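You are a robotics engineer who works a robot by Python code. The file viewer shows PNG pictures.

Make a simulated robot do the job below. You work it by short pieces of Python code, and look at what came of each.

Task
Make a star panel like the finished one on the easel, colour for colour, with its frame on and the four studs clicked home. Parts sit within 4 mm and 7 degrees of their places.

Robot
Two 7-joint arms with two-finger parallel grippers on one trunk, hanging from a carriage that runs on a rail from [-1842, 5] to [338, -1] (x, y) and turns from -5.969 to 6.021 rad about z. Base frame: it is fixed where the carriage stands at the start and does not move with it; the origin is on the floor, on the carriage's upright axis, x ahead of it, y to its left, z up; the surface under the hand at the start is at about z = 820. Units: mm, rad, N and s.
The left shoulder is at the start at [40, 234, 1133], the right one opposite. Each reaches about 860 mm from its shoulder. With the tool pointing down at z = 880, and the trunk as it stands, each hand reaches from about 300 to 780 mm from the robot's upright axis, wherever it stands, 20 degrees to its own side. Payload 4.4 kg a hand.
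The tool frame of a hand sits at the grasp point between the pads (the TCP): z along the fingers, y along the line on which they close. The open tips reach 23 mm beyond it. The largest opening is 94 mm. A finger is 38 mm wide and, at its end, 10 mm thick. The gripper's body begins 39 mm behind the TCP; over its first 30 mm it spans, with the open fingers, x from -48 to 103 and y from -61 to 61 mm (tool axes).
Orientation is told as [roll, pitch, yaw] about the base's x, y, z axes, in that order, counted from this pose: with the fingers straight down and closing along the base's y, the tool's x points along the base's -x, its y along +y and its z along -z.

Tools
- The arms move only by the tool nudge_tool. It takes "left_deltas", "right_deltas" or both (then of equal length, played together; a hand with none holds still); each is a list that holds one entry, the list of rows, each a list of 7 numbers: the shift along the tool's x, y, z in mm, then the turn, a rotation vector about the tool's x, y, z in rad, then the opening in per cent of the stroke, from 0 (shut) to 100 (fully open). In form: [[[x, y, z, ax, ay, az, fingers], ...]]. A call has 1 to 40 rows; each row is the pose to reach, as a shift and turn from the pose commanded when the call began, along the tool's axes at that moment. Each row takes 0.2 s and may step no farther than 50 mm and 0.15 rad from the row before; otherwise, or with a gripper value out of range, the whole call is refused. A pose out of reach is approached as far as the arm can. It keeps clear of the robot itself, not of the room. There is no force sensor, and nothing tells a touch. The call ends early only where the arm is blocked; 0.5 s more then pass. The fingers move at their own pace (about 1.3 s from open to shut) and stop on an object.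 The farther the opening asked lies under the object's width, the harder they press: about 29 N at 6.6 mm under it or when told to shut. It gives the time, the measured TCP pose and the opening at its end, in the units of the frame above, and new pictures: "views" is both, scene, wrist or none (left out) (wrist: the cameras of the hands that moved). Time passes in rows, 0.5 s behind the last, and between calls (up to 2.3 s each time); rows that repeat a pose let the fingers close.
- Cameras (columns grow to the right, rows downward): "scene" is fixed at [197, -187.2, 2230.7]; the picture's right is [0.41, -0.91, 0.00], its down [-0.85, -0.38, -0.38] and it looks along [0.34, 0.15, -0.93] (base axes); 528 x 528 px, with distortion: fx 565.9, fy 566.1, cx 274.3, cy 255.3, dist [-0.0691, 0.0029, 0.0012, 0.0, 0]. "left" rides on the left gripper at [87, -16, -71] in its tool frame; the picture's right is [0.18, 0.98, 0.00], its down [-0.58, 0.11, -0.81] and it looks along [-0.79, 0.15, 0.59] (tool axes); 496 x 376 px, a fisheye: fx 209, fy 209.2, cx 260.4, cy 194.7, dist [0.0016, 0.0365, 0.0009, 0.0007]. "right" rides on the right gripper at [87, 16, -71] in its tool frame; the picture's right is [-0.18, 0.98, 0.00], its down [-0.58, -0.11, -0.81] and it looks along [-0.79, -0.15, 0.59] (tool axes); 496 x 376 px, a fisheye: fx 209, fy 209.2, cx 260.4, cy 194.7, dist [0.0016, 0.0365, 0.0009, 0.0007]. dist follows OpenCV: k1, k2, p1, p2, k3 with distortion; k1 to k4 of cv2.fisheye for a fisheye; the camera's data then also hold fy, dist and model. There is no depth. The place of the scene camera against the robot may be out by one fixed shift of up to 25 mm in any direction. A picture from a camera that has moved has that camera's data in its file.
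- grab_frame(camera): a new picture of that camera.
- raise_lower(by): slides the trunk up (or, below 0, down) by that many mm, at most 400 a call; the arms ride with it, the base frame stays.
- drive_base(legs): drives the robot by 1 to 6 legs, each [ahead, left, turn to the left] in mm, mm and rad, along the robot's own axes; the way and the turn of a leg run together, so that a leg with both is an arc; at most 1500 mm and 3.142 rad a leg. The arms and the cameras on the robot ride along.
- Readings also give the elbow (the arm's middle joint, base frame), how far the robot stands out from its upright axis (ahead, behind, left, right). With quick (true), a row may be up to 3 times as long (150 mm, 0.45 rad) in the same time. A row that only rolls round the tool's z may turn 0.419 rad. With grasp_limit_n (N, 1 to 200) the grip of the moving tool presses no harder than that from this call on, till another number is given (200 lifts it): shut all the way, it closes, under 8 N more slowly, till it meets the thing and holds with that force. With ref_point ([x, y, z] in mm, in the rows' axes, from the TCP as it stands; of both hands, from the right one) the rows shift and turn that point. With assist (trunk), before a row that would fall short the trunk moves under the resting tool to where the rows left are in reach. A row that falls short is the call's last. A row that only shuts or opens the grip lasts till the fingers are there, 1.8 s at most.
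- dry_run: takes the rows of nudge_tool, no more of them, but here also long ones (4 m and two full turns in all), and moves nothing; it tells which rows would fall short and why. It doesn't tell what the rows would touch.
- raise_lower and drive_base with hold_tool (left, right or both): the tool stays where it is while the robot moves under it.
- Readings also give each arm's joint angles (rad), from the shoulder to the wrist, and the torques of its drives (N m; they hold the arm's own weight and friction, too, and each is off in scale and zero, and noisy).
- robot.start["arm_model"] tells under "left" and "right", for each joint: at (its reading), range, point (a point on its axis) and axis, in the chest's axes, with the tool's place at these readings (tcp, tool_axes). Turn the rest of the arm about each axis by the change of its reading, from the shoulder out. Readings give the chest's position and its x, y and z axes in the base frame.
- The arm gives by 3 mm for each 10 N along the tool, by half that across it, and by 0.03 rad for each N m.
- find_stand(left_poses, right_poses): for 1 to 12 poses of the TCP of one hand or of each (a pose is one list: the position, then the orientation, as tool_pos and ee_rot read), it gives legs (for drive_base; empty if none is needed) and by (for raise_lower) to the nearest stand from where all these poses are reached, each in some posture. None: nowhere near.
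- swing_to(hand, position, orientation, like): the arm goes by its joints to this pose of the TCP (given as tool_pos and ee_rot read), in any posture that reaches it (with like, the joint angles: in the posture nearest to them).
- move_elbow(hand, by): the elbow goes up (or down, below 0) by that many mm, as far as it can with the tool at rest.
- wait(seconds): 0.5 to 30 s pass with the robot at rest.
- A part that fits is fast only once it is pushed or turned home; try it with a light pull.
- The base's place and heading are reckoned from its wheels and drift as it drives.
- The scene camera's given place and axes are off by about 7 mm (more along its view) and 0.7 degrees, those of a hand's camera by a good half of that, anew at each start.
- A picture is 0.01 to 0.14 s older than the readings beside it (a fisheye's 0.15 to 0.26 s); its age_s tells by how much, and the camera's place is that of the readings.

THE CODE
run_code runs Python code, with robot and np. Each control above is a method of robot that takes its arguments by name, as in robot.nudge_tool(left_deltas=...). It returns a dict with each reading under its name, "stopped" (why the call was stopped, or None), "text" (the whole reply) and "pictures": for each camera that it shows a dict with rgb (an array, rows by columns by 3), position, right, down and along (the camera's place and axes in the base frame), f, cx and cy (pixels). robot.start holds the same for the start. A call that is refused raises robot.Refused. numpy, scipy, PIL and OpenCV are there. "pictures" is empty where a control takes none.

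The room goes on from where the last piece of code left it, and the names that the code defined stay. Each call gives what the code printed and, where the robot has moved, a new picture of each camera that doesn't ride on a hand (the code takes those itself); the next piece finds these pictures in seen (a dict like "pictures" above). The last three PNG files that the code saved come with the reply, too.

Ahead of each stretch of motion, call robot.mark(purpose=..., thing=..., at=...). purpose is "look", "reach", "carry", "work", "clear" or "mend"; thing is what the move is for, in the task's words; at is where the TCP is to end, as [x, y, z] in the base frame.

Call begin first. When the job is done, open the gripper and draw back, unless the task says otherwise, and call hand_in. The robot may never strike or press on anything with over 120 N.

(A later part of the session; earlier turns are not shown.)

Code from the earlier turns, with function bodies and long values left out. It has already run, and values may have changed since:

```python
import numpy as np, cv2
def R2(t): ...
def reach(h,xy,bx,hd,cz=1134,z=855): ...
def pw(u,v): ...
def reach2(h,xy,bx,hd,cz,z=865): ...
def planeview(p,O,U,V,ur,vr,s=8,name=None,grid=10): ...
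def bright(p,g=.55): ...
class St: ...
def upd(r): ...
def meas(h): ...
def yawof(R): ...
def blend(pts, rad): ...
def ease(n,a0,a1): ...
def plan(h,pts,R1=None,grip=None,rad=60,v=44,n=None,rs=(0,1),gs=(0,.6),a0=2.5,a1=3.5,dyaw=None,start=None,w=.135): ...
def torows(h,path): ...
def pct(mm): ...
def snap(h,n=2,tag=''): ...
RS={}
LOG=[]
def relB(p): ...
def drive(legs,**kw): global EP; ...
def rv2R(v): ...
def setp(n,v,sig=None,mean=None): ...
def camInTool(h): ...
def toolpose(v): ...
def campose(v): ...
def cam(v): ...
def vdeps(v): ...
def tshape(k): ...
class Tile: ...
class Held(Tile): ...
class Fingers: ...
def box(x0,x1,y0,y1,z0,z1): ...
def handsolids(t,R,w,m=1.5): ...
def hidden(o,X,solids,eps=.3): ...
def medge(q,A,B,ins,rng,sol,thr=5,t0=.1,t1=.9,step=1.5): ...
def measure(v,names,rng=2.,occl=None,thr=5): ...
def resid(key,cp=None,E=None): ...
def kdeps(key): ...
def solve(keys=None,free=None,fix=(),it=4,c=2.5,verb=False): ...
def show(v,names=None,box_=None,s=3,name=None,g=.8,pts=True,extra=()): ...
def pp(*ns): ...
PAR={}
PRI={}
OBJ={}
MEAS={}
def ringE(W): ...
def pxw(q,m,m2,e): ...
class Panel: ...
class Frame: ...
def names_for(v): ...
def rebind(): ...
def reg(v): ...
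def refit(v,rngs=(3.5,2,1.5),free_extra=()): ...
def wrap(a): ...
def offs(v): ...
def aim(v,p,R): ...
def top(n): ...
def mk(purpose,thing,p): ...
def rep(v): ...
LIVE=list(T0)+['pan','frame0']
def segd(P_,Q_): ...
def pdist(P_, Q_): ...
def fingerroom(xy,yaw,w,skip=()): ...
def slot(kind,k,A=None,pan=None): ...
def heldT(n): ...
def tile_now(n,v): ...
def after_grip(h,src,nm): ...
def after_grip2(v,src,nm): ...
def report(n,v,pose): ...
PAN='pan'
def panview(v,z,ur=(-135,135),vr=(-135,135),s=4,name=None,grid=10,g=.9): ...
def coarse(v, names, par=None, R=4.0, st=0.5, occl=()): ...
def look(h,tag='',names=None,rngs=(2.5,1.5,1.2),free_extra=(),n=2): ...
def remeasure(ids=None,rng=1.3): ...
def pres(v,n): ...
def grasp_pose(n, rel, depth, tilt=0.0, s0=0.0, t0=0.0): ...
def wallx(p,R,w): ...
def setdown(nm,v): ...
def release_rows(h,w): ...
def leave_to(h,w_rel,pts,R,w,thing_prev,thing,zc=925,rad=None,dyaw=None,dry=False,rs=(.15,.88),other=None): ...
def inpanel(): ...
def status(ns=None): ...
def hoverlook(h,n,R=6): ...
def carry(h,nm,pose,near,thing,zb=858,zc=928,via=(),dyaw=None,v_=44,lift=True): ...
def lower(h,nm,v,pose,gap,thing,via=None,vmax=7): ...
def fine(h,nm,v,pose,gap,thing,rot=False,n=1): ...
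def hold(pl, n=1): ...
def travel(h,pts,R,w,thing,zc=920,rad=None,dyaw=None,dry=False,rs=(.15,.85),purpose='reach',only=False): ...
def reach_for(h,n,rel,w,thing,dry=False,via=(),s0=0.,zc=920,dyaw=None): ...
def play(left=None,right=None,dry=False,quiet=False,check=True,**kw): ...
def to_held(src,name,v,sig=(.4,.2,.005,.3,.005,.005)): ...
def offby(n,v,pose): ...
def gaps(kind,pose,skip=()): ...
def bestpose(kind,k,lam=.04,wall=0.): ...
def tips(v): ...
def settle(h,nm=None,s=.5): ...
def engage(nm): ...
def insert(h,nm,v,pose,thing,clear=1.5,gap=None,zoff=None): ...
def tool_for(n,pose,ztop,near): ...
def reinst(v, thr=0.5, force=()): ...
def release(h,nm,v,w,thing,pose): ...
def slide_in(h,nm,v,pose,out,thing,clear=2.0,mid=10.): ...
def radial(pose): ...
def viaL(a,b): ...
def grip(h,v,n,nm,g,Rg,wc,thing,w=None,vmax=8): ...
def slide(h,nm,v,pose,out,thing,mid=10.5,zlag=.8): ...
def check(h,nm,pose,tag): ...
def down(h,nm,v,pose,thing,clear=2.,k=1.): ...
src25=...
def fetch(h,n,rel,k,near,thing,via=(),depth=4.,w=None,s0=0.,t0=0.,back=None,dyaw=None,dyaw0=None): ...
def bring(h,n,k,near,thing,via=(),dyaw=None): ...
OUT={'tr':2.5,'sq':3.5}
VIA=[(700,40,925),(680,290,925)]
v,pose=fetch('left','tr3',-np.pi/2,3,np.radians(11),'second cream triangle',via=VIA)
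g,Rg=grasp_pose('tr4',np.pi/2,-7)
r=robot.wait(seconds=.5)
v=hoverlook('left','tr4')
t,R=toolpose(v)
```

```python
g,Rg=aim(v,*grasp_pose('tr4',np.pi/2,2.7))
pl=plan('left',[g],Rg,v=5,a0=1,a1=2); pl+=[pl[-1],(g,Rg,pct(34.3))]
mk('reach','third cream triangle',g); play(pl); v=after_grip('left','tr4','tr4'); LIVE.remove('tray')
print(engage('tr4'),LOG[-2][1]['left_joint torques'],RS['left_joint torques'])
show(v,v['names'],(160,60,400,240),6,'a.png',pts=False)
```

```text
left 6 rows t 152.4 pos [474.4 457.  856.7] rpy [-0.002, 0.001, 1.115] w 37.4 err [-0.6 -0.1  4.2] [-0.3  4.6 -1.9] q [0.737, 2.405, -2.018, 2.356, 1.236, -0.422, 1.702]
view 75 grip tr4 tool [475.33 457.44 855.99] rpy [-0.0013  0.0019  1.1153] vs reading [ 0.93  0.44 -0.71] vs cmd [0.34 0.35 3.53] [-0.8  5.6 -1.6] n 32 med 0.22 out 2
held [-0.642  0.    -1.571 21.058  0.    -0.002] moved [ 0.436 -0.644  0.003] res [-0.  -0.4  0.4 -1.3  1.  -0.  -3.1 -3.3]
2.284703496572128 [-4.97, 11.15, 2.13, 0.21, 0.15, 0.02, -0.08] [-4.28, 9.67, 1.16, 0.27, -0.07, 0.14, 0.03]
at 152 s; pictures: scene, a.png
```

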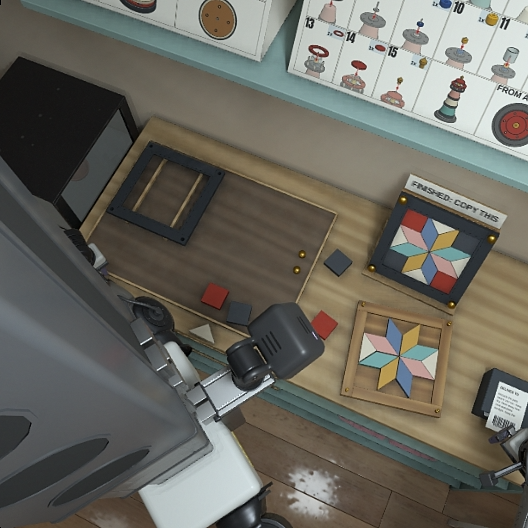

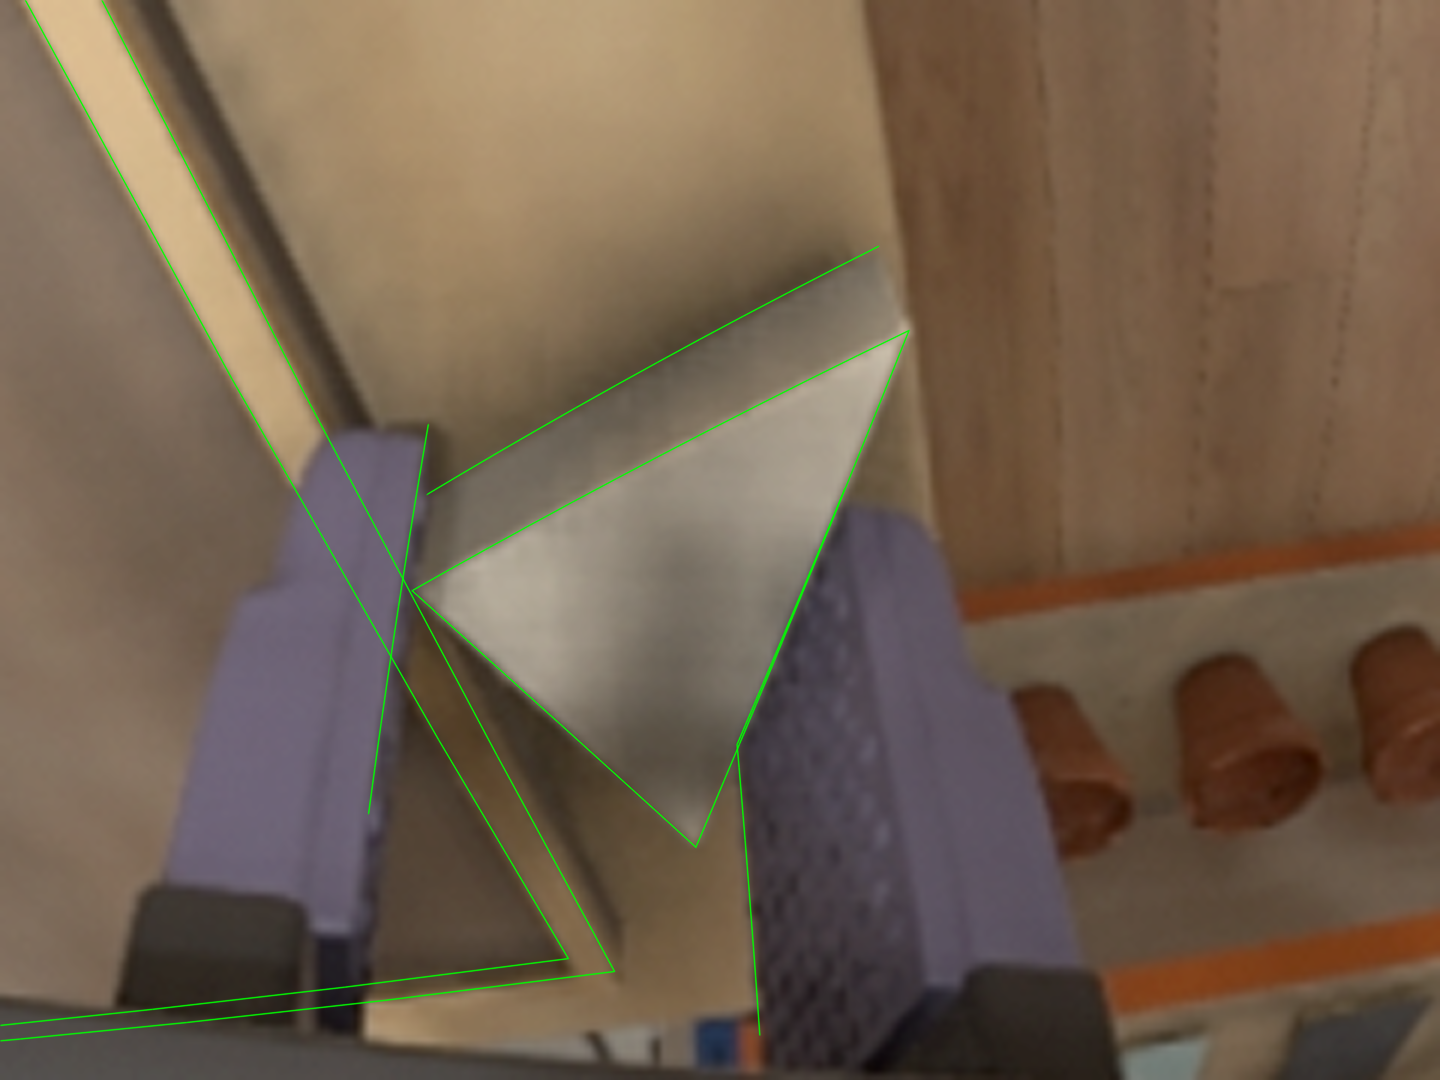

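```python
v,pose=bring('left','tr4',0,np.radians(-79),'third cream triangle',via=[(560,450,928)]+VIA[::-1])
assert 36.5<RS['left_gripper_width']<39 and np.median(abs(resid((v['id'],'tr4h'))))<2.5
v=slide('left','tr4',v,pose,2.5*radial(pose),'third cream triangle')
show(v,None,(110,60,400,240),5,'b.png',pts=False)
```

```text
best tr 0 shift uv [-0.67  0.05] deg 0.0 {"yel1p'''": 2.24, 'blue1p': 2.33, '+u': 1.64}
left 34 rows t 159.7 pos [ 676.6 -334.2  893.2] rpy [-0.001, 0.004, -1.376] w 37.4 err [ 0.5 -0.8 -1. ] [3.7 1.7 5.1] q [1.276, 0.133, -1.325, 1.251, 1.23, -1.669, 0.269]
view 76 hover place tr4 tool [ 677.5  -331.67  893.41] rpy [-0.003   0.003  -1.3766] vs reading [0.9  2.53 0.21] vs cmd [ 1.37  1.76 -0.78] [2.4 3.5 4.5] n 102 med 0.86 out 21
held [ 0.187 -0.075 -1.564 21.394 -0.007  0.014] res [ 0.6 -3.7 -0.9  0.2 -4.3 -0.7  0.8  1.3]
tile off [1.38 0.98] deg 0.67 bottom over floor 19.02 tilt [ 0.0132 -0.0148]
moved: ["yel1p''''", "pink1p''", "teal1p'"]
best tr 0 shift uv [-0.58  0.75] deg -0.0 {"yel1p''''": 1.48, 'blue1p': 1.96, '+u': 1.55}
held [ 0.209 -0.006 -1.567 21.535 -0.006  0.011] res [ 0.4 -2.5 -2.   0.4 -4.1 -0.9  1.4  1.4]
tile off [3.85 0.65] deg 0.43 bottom over floor 18.82 tilt [ 0.0112 -0.0116]
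moved: ["pink1p'''"]
view 77 mid tr4 tool [ 673.51 -333.42  884.94] rpy [-0.0036  0.0027 -1.3856] vs reading [ 0.01  1.28 -0.46] vs cmd [ 1.29  0.63 -1.74] [3.6 7.6 3. ] n 104 med 0.75 out 9
held [ 0.235  0.069 -1.568 21.824 -0.003 -0.002] res [ 0.1  0.2 -0.1 -0.1  5.2  5.9 -2.5 -3.8]
tile off [ 0.01 -1.03] deg -0.12 bottom over floor 10.12 tilt [0.0062 0.0006]
tips over tops 8.45 gaps {"yel1p''''": 0.61, 'blue1p': 2.65, '+u': 1.65}
at 161 s; pictures: scene, b.png
```

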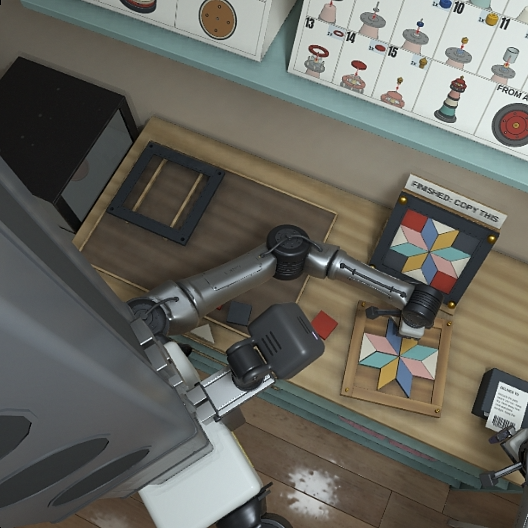

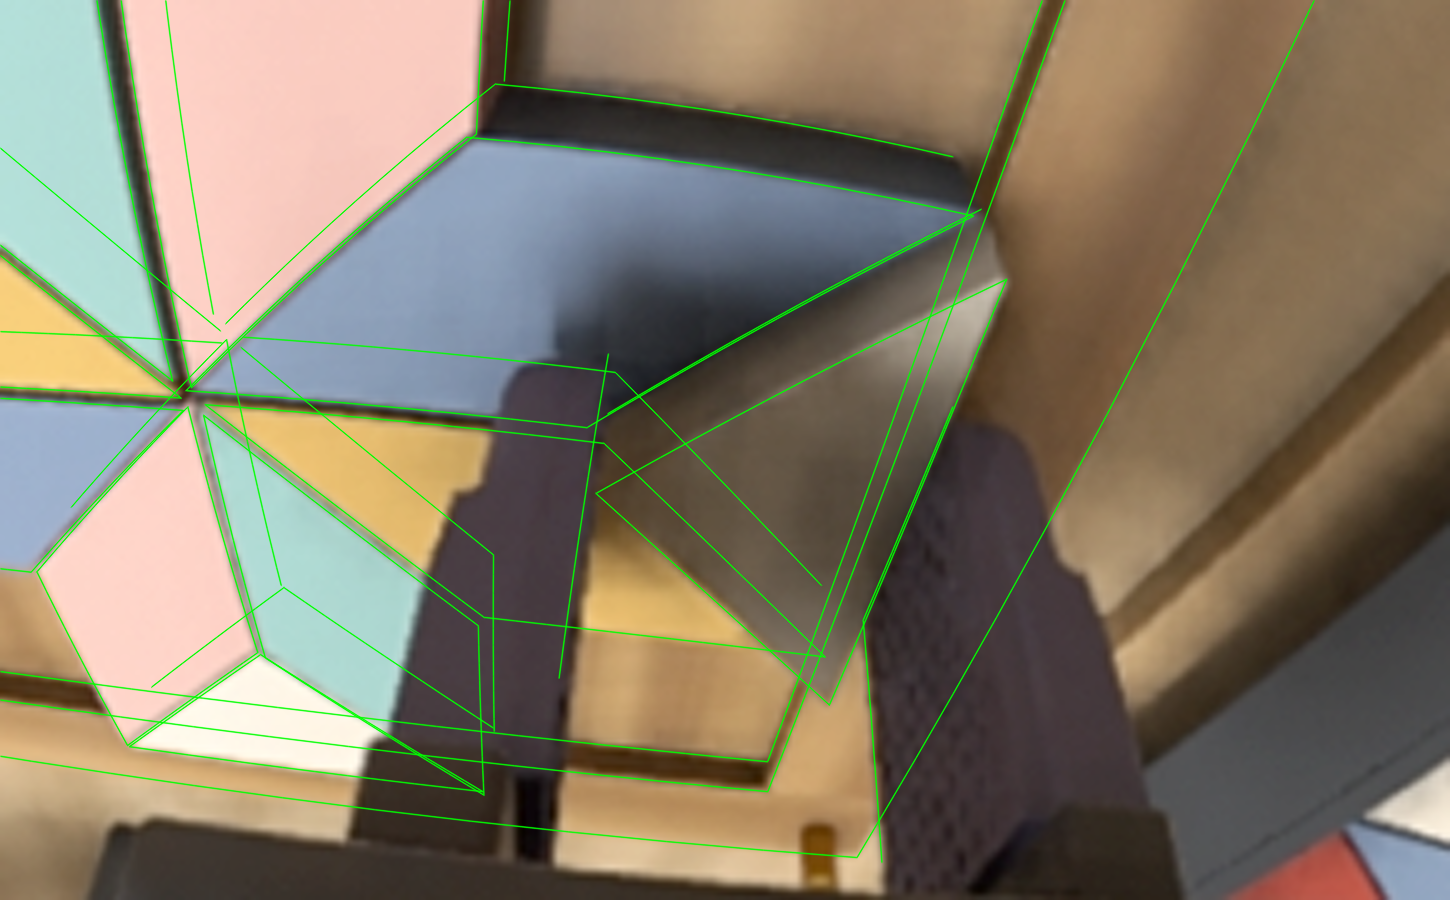

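```python
v=down('left','tr4',v,pose,'third cream triangle',k=.7,clear=1.8)
assert min(v['gaps'].values())>-.1 and offby('tr4',v,pose)[1]<6.5
v=release('left','tr4',v,45,'third cream triangle',('tr',0))
show(v,None,(110,60,400,240),5,'b.png',pts=False)
```

```text
view 78 low tr4 tool [ 672.96 -332.37  878.64] rpy [-0.004   0.0034 -1.3862] vs reading [ 0.76  1.23 -0.16] vs cmd [ 0.75  0.96 -1.38] [4.2 8.1 2.4] n 100 med 0.7 out 8
held [-0.405 -0.065 -1.57  21.446 -0.003 -0.008] res [ 2.1 -0.5  0.9 -0.   0.   0.9]
tile off [-0.8   0.64] deg -0.22 bottom over floor 4.21 tilt [0.0057 0.0053]
tips over tops 2.13 gaps {"yel1p''''": 1.56, 'blue1p': 1.04, '+u': 2.07}
view 79 released tr4 tool [ 673.11 -332.25  878.1 ] rpy [-0.0033  0.0031 -1.3862] vs reading [ 0.91  1.35 -0.6 ] vs cmd [ 0.9   1.07 -1.92] [4.  7.4 2.4] n 100 med 0.87 out 12
(79, 'tr4p') [0 1 2] [-0.18 -0.57 -0.1 ]
  yel1p'''' ('di', 7) off uv [ 0.28 -0.37] deg -0.26
  yel2p ('di', 3) off uv [ 0.48 -0.5 ] deg -0.29
  pink2p'' ('di', 1) off uv [0.14 0.11] deg -0.32
  pink1p''' ('di', 5) off uv [0.3 0.1] deg 0.28
  blue1p ('di', 0) off uv [-1.98  0.51] deg -0.11
  blue2p''' ('di', 4) off uv [ 0.17 -1.14] deg -0.47
  teal2p ('di', 2) off uv [-1.23  1.13] deg -0.03
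  teal1p' ('di', 6) off uv [ 0.19 -1.34] deg -0.71
  tr2p ('tr', 1) off uv [1.32 0.72] deg 0.47
  tr3p ('tr', 3) off uv [-0.08  0.8 ] deg 0.29
  tr4p ('tr', 0) off uv [-1.18  1.28] deg -0.02
at 163 s; pictures: scene, b.png
```

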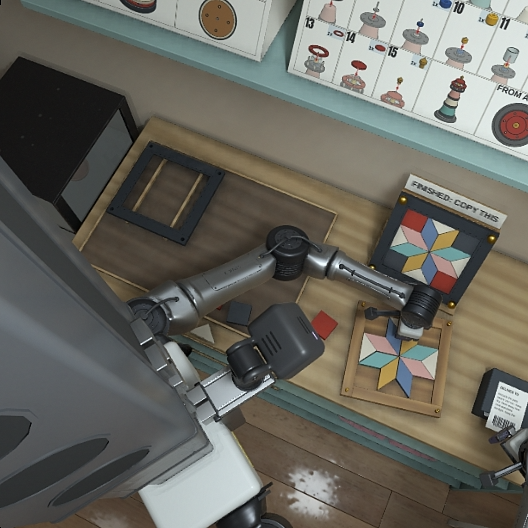

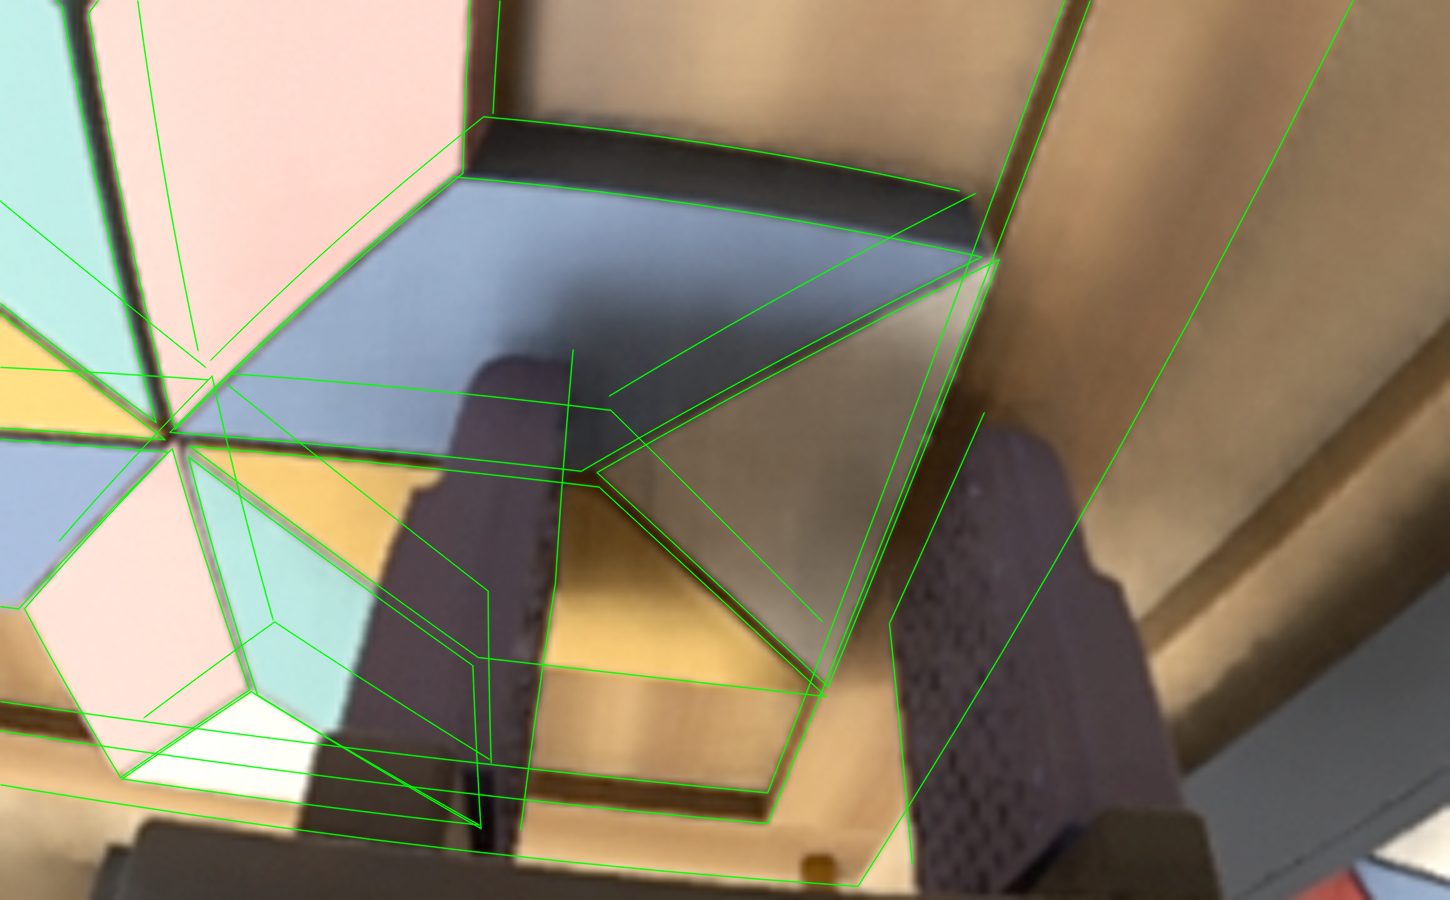

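```python
solve(it=1,verb=True); pp('size','m_left')
v,pose=fetch('left','red1',-np.pi/2,0,np.radians(-79),'red square')
assert np.median(abs(resid((v['id'],'red1h'))))<2.5
show(v,None,(60,0,440,240),4,'a.png',pts=False)
```

```text
n 5598 median|r| 0.58 >3: 0.036
size [54.6808 53.9969 53.8835 15.1151] +- [0.0327 0.0279 0.0609 0.0198]
m_left [ 0.9181 -1.2422  2.3454  0.0012  0.0024 -0.0004] +- [0.1105 0.0446 0.1661 0.0002 0.0003 0.0002]
finger room {}
left 12 rows t 165.9 pos [ 602.3 -143.5  871.9] rpy [-0.006, 0.006, -1.838] w 67.5 err [ 0.5  1.  -0.1] [7.4 4.2 0.6] q [1.182, 0.597, -1.428, 2.066, 1.258, -1.656, 0.175]
coarse (array([-1. ,  0.5]), np.float64(1.192119465466166))
view 80 hover red1 tool [ 603.06 -144.5   872.58] rpy [-0.0073  0.0048 -1.8376] vs reading [ 0.76 -1.    0.68] vs cmd [1.28 0.04 0.61] [6.5 5.8 1. ] n 30 med 0.76 out 3
(80, 'red1') [0 4 1 2 3] [ 0.18 -0.76 -0.16  0.2  -0.14]
red1 moved [-0.003 -0.002 -0.   ]
left 5 rows t 167.8 pos [ 601.8 -144.7  853.7] rpy [-0.001, -0.001, -1.839] w 54.1 err [ 1.3 -0.1 -0.3] [5.8 7.  1. ] q [1.152, 0.597, -1.445, 2.053, 1.213, -1.625, 0.164]
view 81 grip red1 tool [ 602.62 -144.04  853.48] rpy [-0.0023 -0.0012 -1.8368] vs reading [ 0.82  0.66 -0.22] vs cmd [ 2.13  0.54 -0.55] [5.9 8.3 3.2] n 18 med 0.76 out 2
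held [ 0.63   0.     1.571 18.508  0.     0.001] moved [0.014 0.052 0.009] res [ 2.1  1.3 -2.8 -1.8  1.2  0.8]
best sq 0 shift uv [0.1  0.22] deg -0.0 {"pink2p''": 1.18, 'blue1p': 1.09, 'tr2p': 1.39, 'tr4p': 1.09, '+u': 0.93, '+v': 0.81}
left 11 rows t 170.1 pos [ 657.4 -264.1  890.7] rpy [-0.003, 0.01, -1.38] w 54.1 err [ 2.2  0.6 -0.9] [9.3 4.8 1.6] q [1.26, 0.323, -1.374, 1.583, 1.281, -1.672, 0.415]
view 82 hover place red1 tool [ 658.19 -263.52  891.22] rpy [-0.0049  0.0088 -1.38  ] vs reading [0.79 0.58 0.52] vs cmd [ 2.98  1.18 -0.4 ] [7.7 6.5 1.6] n 78 med 0.68 out 9
held [ 0.666 -0.     1.57  17.918  0.002  0.022] res [-0.4 -0.1  0.5  0.7  0.   0.2]
tile off [2.87 1.29] deg 0.04 bottom over floor 20.21 tilt [ 0.0084 -0.0294]
moved: ["blue1p'"]
best sq 0 shift uv [-0.02  0.14] deg -0.0 {"pink2p''": 1.09, "blue1p'": 1.55, 'tr2p': 1.34, 'tr4p': 0.66, '+u': 1.05, '+v': 0.89}
held [ 0.666 -0.     1.57  17.919  0.002  0.022] res [-0.4 -0.1  0.5  0.7  0.1  0.1]
tile off [4.94 4.3 ] deg 0.04 bottom over floor 20.24 tilt [ 0.0084 -0.0291]
at 170 s; pictures: scene, a.png
```

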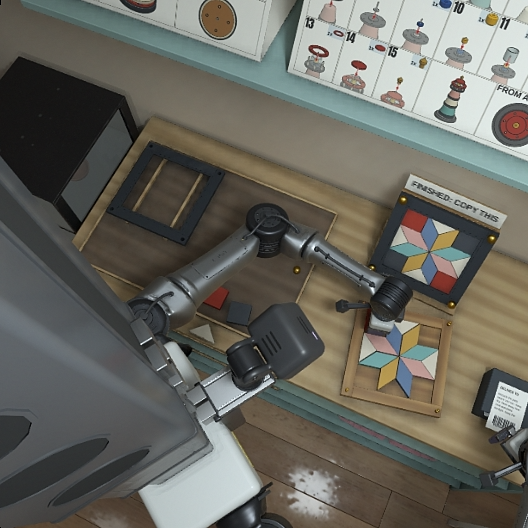

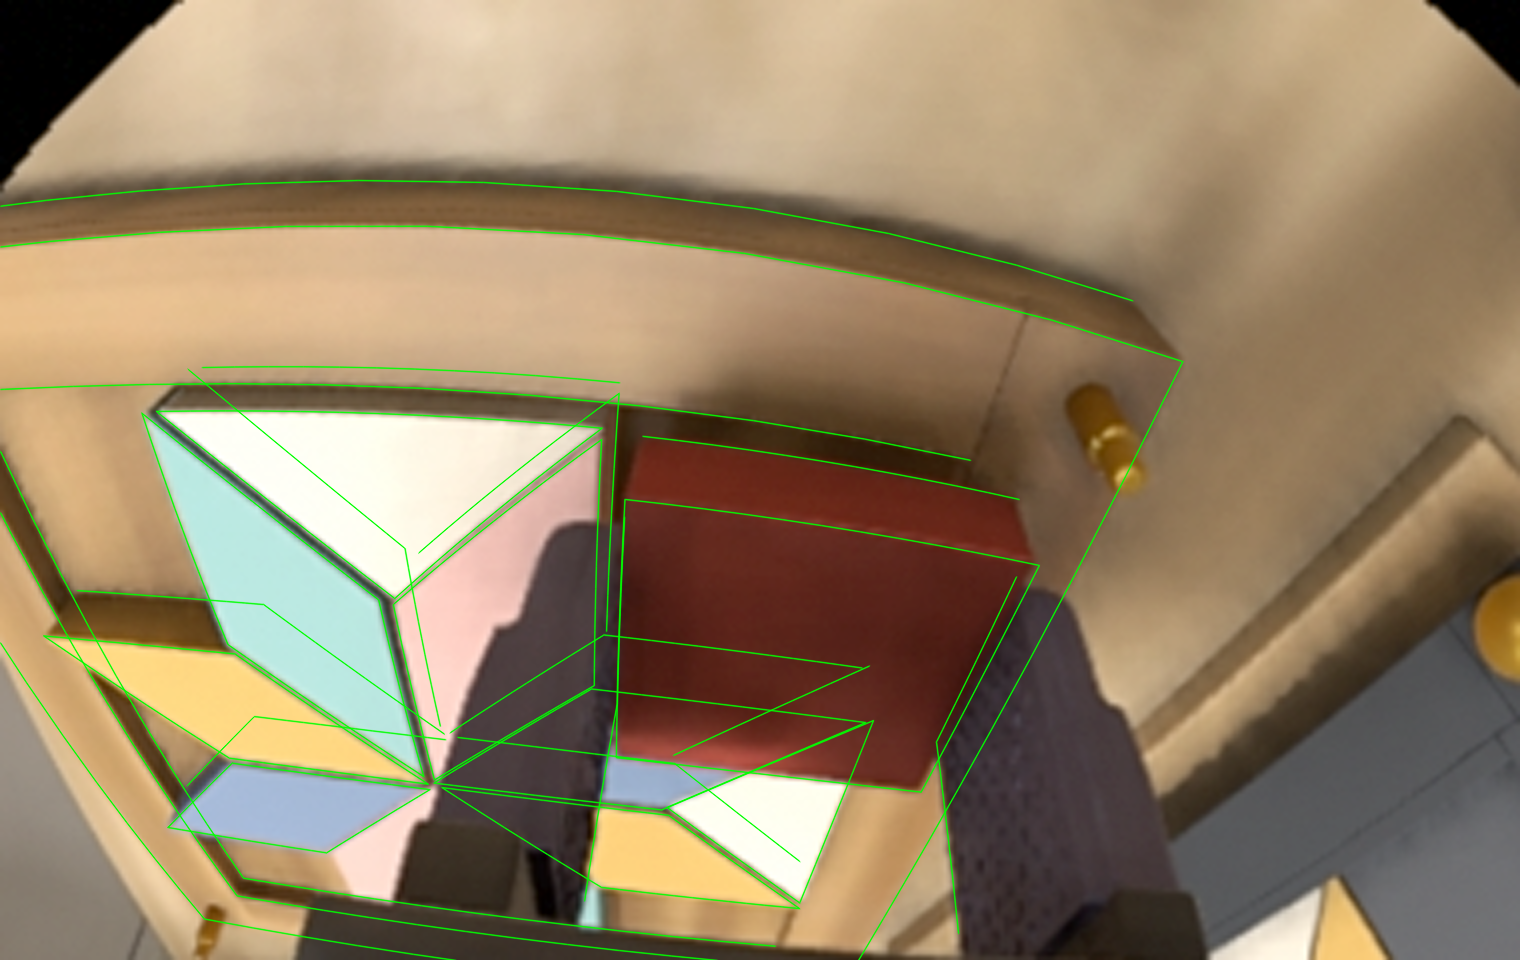

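```python
def tighten(n,v): 
    PRI[n+'h'][0][5]=0; PRI[n+'h'][1][:]=[1.,.15,.003,.35,.004,.004]; refit(v,(1.5,1.2),[n+'h'])
tighten('red1',v); report('red1h',v,pose)
v=slide('left','red1',v,pose,3.5*radial(pose),'red square',mid=11)
show(v,None,(160,60,400,240),6,'b.png',pts=False)
```

```text
held [ 1.423  0.     1.57  18.758  0.001  0.009] res [-1.6 -1.1  1.9  2.2 -0.4 -0.7]
tile off [5.08 3.56] deg 0.06 bottom over floor 19.4 tilt [ 0.0074 -0.0166]
view 83 mid red1 tool [ 652.44 -266.3   882.99] rpy [-0.002  -0.0005 -1.3815] vs reading [ 0.34  1.2  -0.01] vs cmd [ 2.43  1.82 -1.03] [6.5 8.1 1.2] n 72 med 0.67 out 2
held [ 1.306  0.     1.57  18.616  0.001  0.012] res [-2.2 -0.5  1.3  1.6 -0.4 -0.1]
tile off [-0.61  0.73] deg -0.05 bottom over floor 11.28 tilt [ 0.0031 -0.0115]
tips over tops 6.4 gaps {"pink2p''": 0.64, "blue1p'": 1.29, 'tr2p': 0.69, 'tr4p': 1.34, '+u': 1.5, '+v': 0.04}
at 172 s; pictures: scene, b.png
```

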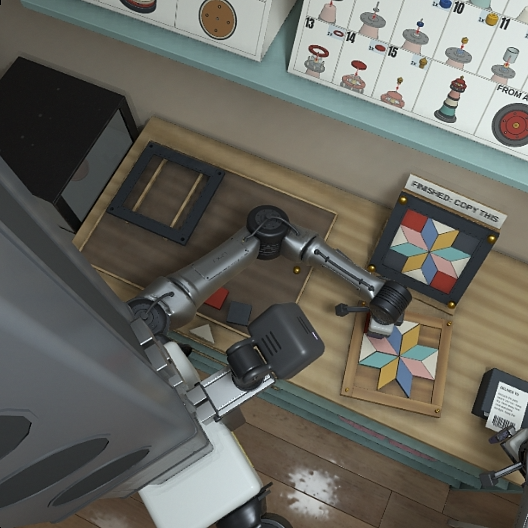

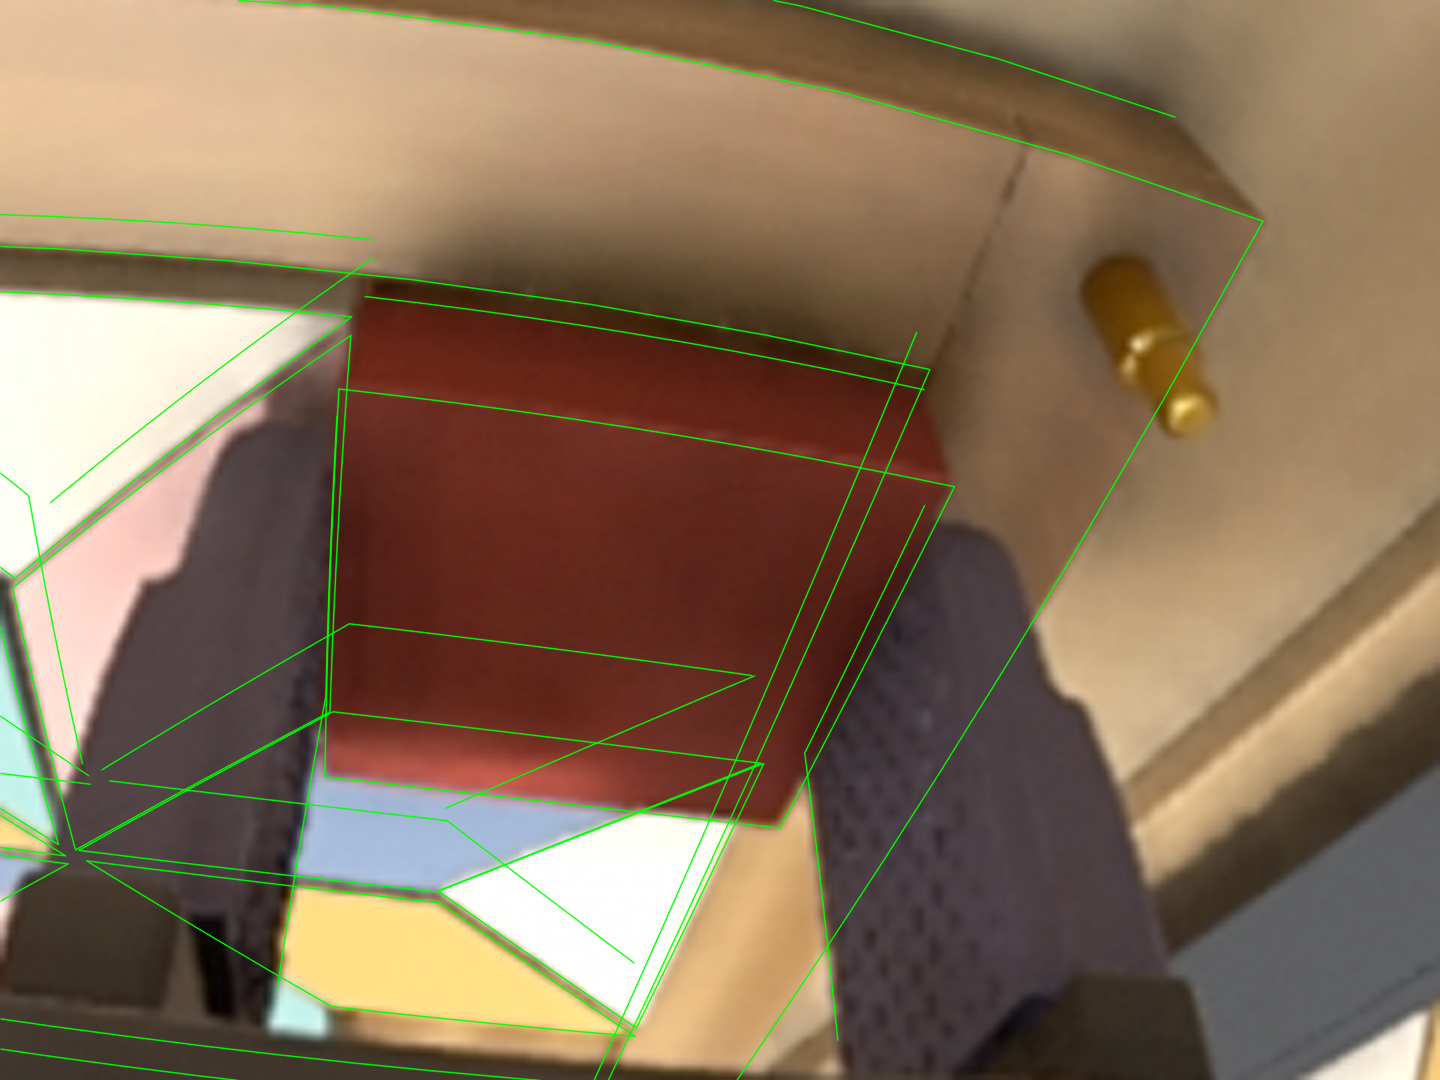

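```python
def uvshift(nm,v,du,dv):
    c,th,_=tile_now(nm+'h',v); return np.r_[c[:2]+R2(PAR[PAN][2])@[du,dv],th]
pose=uvshift('red1',v,.1,-1.25)
v=down('left','red1',v,pose,'red square',clear=1.6)
show(v,None,(160,60,400,240),6,'b.png',pts=False)
```

```text
view 84 low red1 tool [ 652.81 -267.74  877.94] rpy [-0.0025  0.0003 -1.3814] vs reading [0.01 0.46 0.04] vs cmd [ 2.46  1.6  -1.27] [7.3 8.8 1.3] n 64 med 0.99 out 4
held [ 1.337  0.     1.569 18.609  0.002  0.013] res [-2.4 -1.   0.3 -0.1]
tile off [ 0.02 -0.24] deg -0.03 bottom over floor 6.24 tilt [ 0.0032 -0.0131]
tips over tops 1.34 gaps {"pink2p''": 0.74, "blue1p'": -0.42, 'tr2p': 1.6, 'tr4p': -0.15, '+u': 1.4, '+v': 1.52}
at 173 s; pictures: scene, b.png
```

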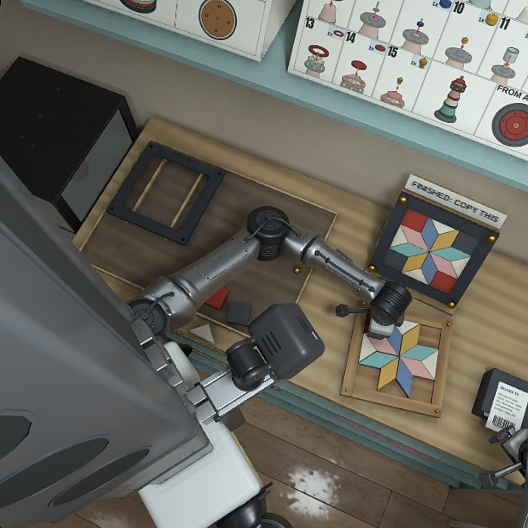

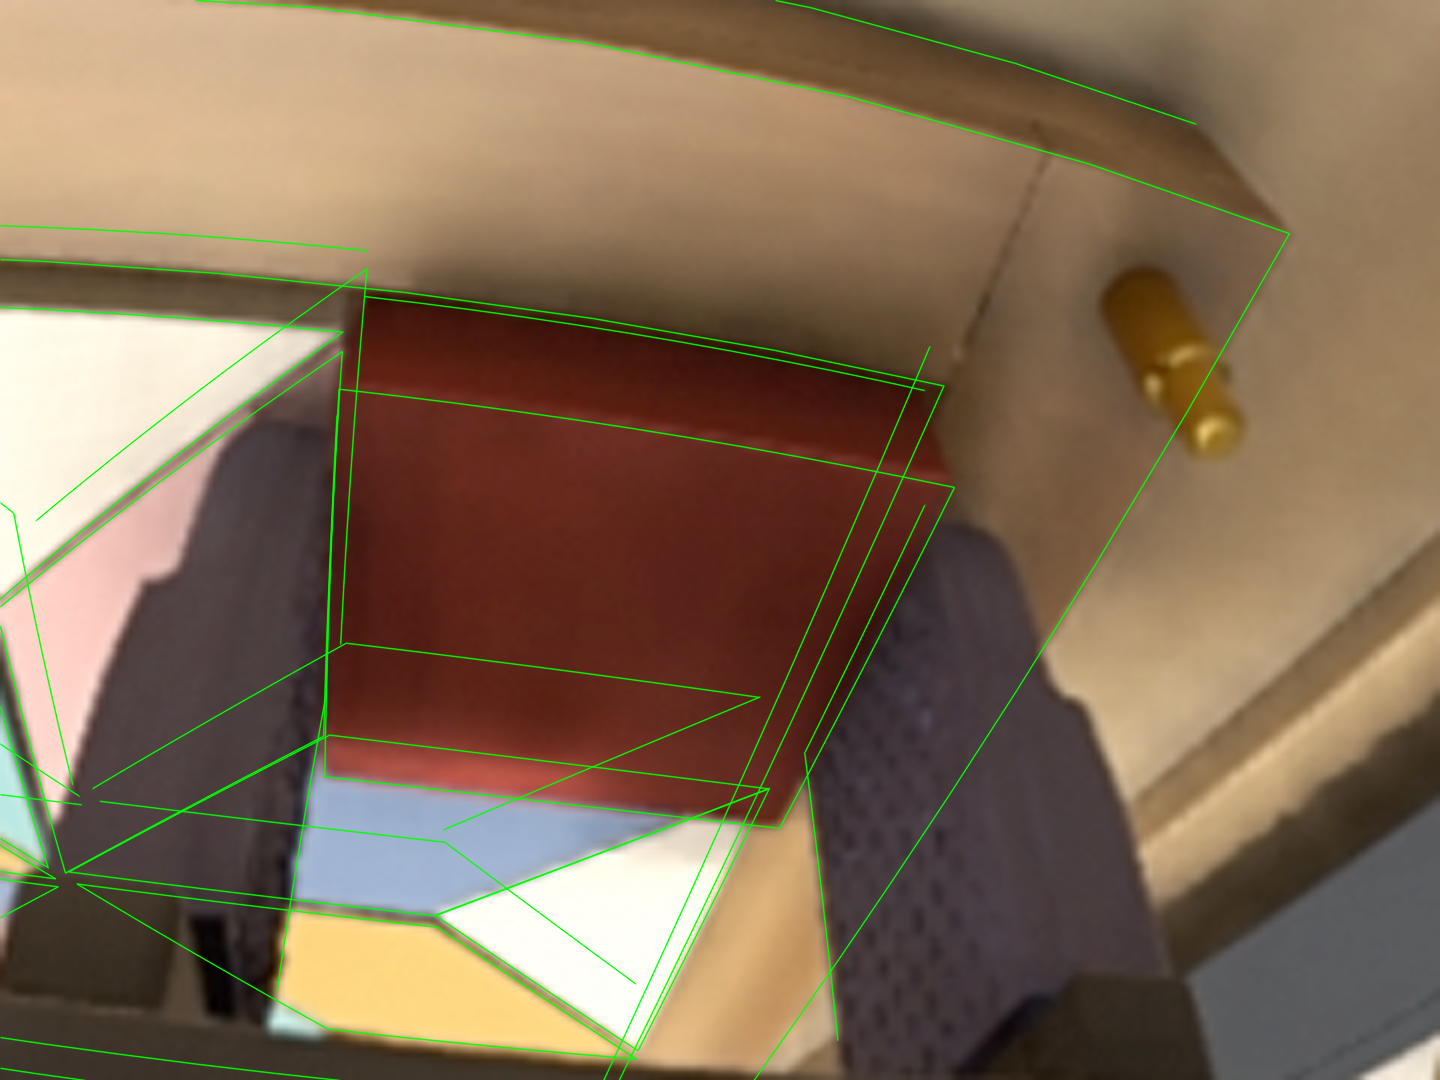

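```python
v=release('left','red1',v,61.5,'red square',('sq',0))
show(v,None,(160,60,400,240),6,'b.png',pts=False)
assert len(MEAS[v['id'],'red1p']['i'])>=2 and np.median(abs(resid((v['id'],'red1p'))))<3
```

```text
view 85 released red1 tool [ 652.99 -267.68  877.69] rpy [-0.0034  0.0013 -1.381 ] vs reading [ 0.19  0.62 -0.11] vs cmd [ 2.64  1.66 -1.52] [8.1 9.9 1.6] n 72 med 1.11 out 9
(85, 'red1p') [0 1 2 3] [ 0.21  0.43  0.92 -0.05]
  yel1p'''' ('di', 7) off uv [-0.04 -0.48] deg -0.49
  yel2p ('di', 3) off uv [ 0.38 -0.55] deg -0.3
  pink2p'' ('di', 1) off uv [0.01 0.06] deg -0.3
  pink1p''' ('di', 5) off uv [0.25 0.1 ] deg 0.27
  blue1p' ('di', 0) off uv [-0.48  1.23] deg -0.46
  blue2p''' ('di', 4) off uv [ 0.14 -1.2 ] deg -0.48
  teal2p ('di', 2) off uv [-1.31  1.07] deg -0.03
  teal1p' ('di', 6) off uv [ 0.17 -1.27] deg -0.57
  tr2p ('tr', 1) off uv [1.15 0.58] deg 0.52
  tr3p ('tr', 3) off uv [-0.12  0.85] deg 0.22
  tr4p ('tr', 0) off uv [-1.57  1.85] deg -0.32
  red1p ('sq', 0) off uv [-0.56  0.39] deg -0.09
at 174 s; pictures: scene, b.png
```

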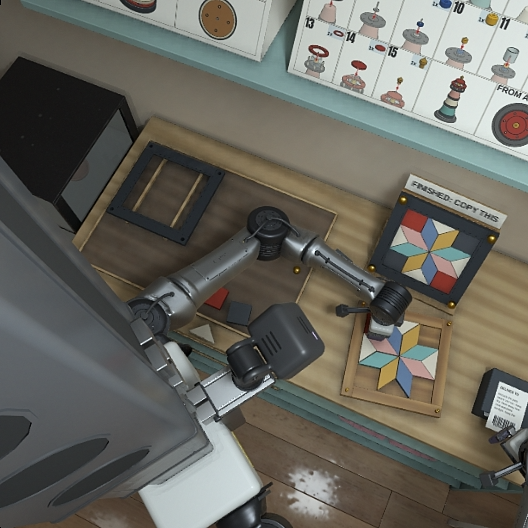

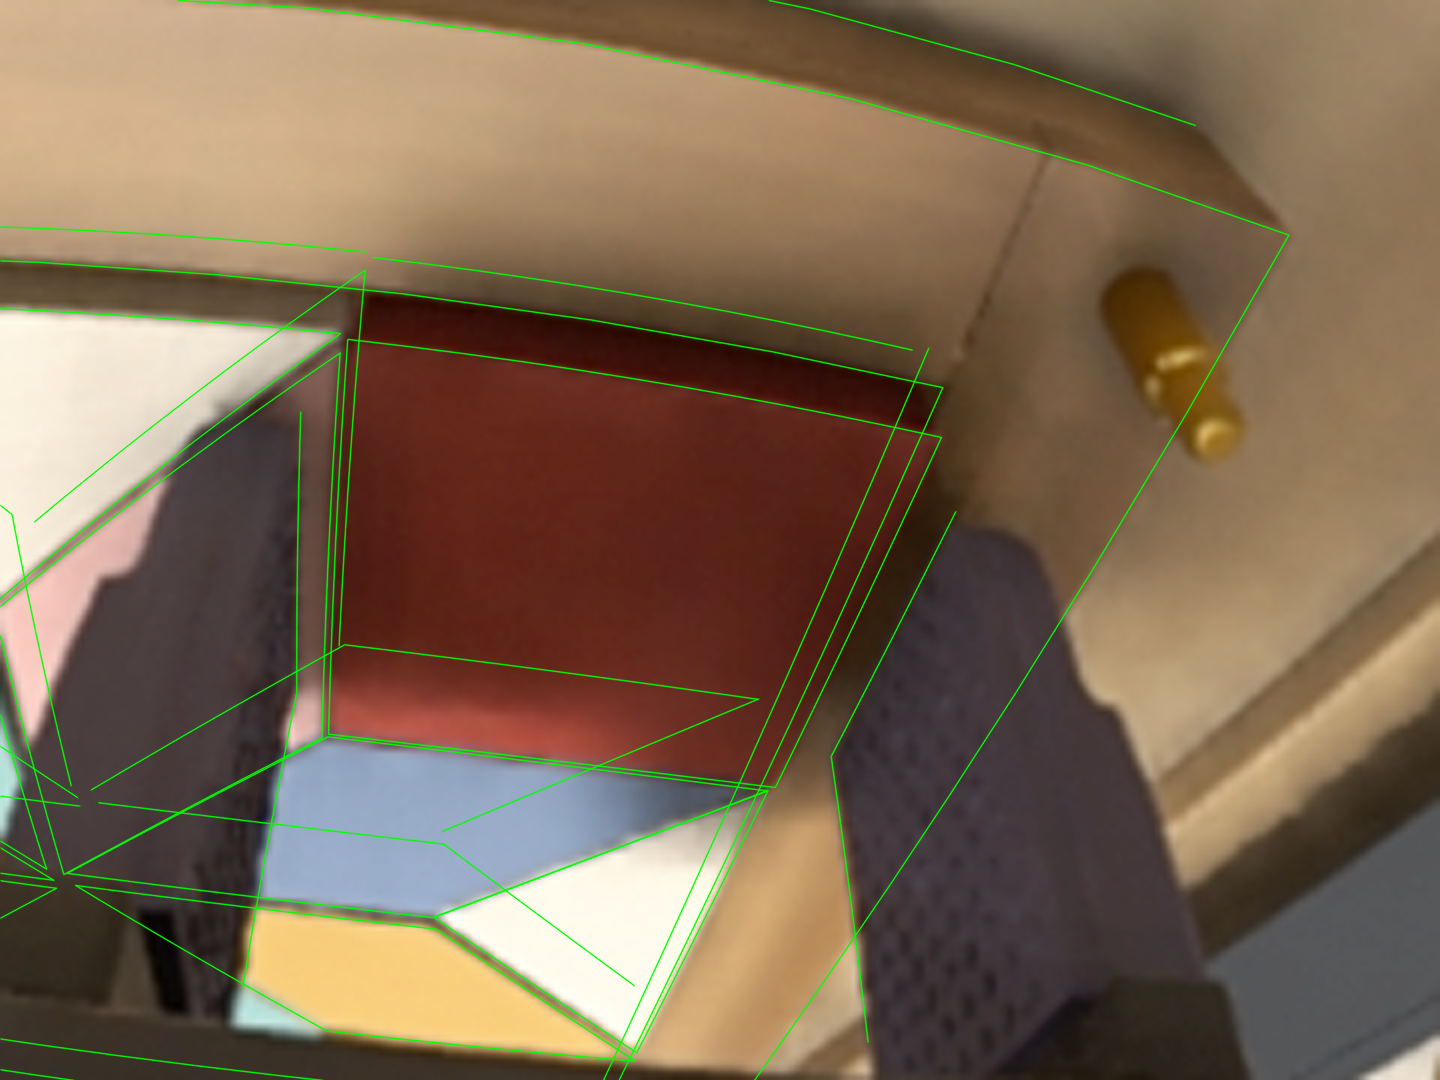

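```python
v=reach_for('left','grey1',-np.pi/2,67.5,'grey square',via=[(705,-150,920)])
show(v,v['names'],(0,0,496,260),3,'a.png',g=.6)
assert len(MEAS[v['id'],'grey1']['i'])>=3 and np.median(abs(resid((v['id'],'grey1'))))<2.5
v=grip('left',v,'grey1','grey1',*grasp_pose('grey1',-np.pi/2,3.2),50.8,'grey square')
assert 53<RS['left_gripper_width']<55.6 and PAR['grey1h'][3]<21.6
v,pose=bring('left','grey1',1,np.radians(-79),'grey square',via=[(690,-150,928)]); tighten('grey1',v); report('grey1h',v,pose)
show(v,None,(60,0,440,240),4,'b.png',pts=False,g=.6)
```

```text
finger room {}
left 12 rows t 176.5 pos [ 778.3 -115.3  869.9] rpy [-0.008, 0.002, -1.91] w 67.5 err [ 1.4 -0.1 -2.1] [ 4.5  6.9 -0. ] q [1.229, 0.724, -1.365, 1.66, 1.321, -1.573, -0.422]
coarse (array([-0.5,  0.5]), np.float64(1.1416763419680502))
view 86 hover grey1 tool [ 778.57 -115.05  871.49] rpy [-0.0081  0.0019 -1.9091] vs reading [0.27 0.25 1.59] vs cmd [ 1.71  0.16 -0.48] [4.5 7.  0.8] n 18 med 1.11 out 0
(86, 'grey1') [0 4 1 2 3] [ 0.2  -0.54 -0.07  0.09 -0.11]
grey1 moved [ 0.009 -0.     0.001]
left 5 rows t 178.5 pos [ 776.6 -113.8  853.8] rpy [0.004, 0.003, -1.906] w 54.0 err [ 1.4  1.6 -1.5] [6.  2.2 4. ] q [1.203, 0.724, -1.375, 1.658, 1.288, -1.539, -0.419]
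view 87 grip grey1 tool [ 776.36 -114.01  853.25] rpy [ 0.0035  0.0031 -1.9071] vs reading [-0.24 -0.21 -0.55] vs cmd [ 1.19  1.38 -2.01] [6.2 2.6 2.9] n 12 med 0.77 out 3
held [ 0.874  0.     1.571 18.274  0.    -0.003] moved [0.051 0.148 0.007] res [ 1.2  0.8 -3.5 -3.2  0.6  0.1]
best sq 1 shift uv [-0.47 -0.29] deg -0.01 {'yel2p': 1.39, 'teal2p': 0.52, 'tr2p': 3.64, '-u': 0.56, '+v': 1.32}
left 15 rows t 181.6 pos [ 517.5 -292.2  891.2] rpy [-0.004, 0.006, -1.383] w 53.9 err [ 0.4 -0.7 -0.2] [ 5.1  5.1 -1.3] q [1.276, 0.141, -1.478, 1.747, 1.297, -1.669, 0.773]
view 88 hover place grey1 tool [ 518.18 -290.48  891.78] rpy [-0.0058  0.0059 -1.3823] vs reading [0.68 1.72 0.58] vs cmd [1.12 0.98 0.39] [ 4.7  6.8 -0.6] n 60 med 0.71 out 8
held [ 1.334  0.     1.57  18.    -0.003  0.018] res [-0.6  0.2  0.6 -0.  -0.4  0.4]
tile off [1.09 0.61] deg -0.06 bottom over floor 20.69 tilt [ 0.0134 -0.0219]
moved: ["red1p'"]
best sq 1 shift uv [-0.36 -0.41] deg -0.0 {'yel2p': 1.27, 'teal2p': 0.41, 'tr2p': 3.53, '-u': 0.67, '+v': 1.44}
held [ 1.33   0.     1.571 17.991 -0.002  0.018] res [-0.7  0.3  0.6 -0.  -0.5  0.5]
tile off [-1.93  2.63] deg -0.1 bottom over floor 20.63 tilt [ 0.0128 -0.022 ]
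held [ 1.864 -0.     1.57  18.547 -0.     0.009] res [-1.5 -1.   1.7  0.9 -1.6 -0.1]
tile off [-1.83  2.11] deg -0.1 bottom over floor 20.07 tilt [ 0.0091 -0.0131]
at 182 s; pictures: scene, a.png, b.png
```

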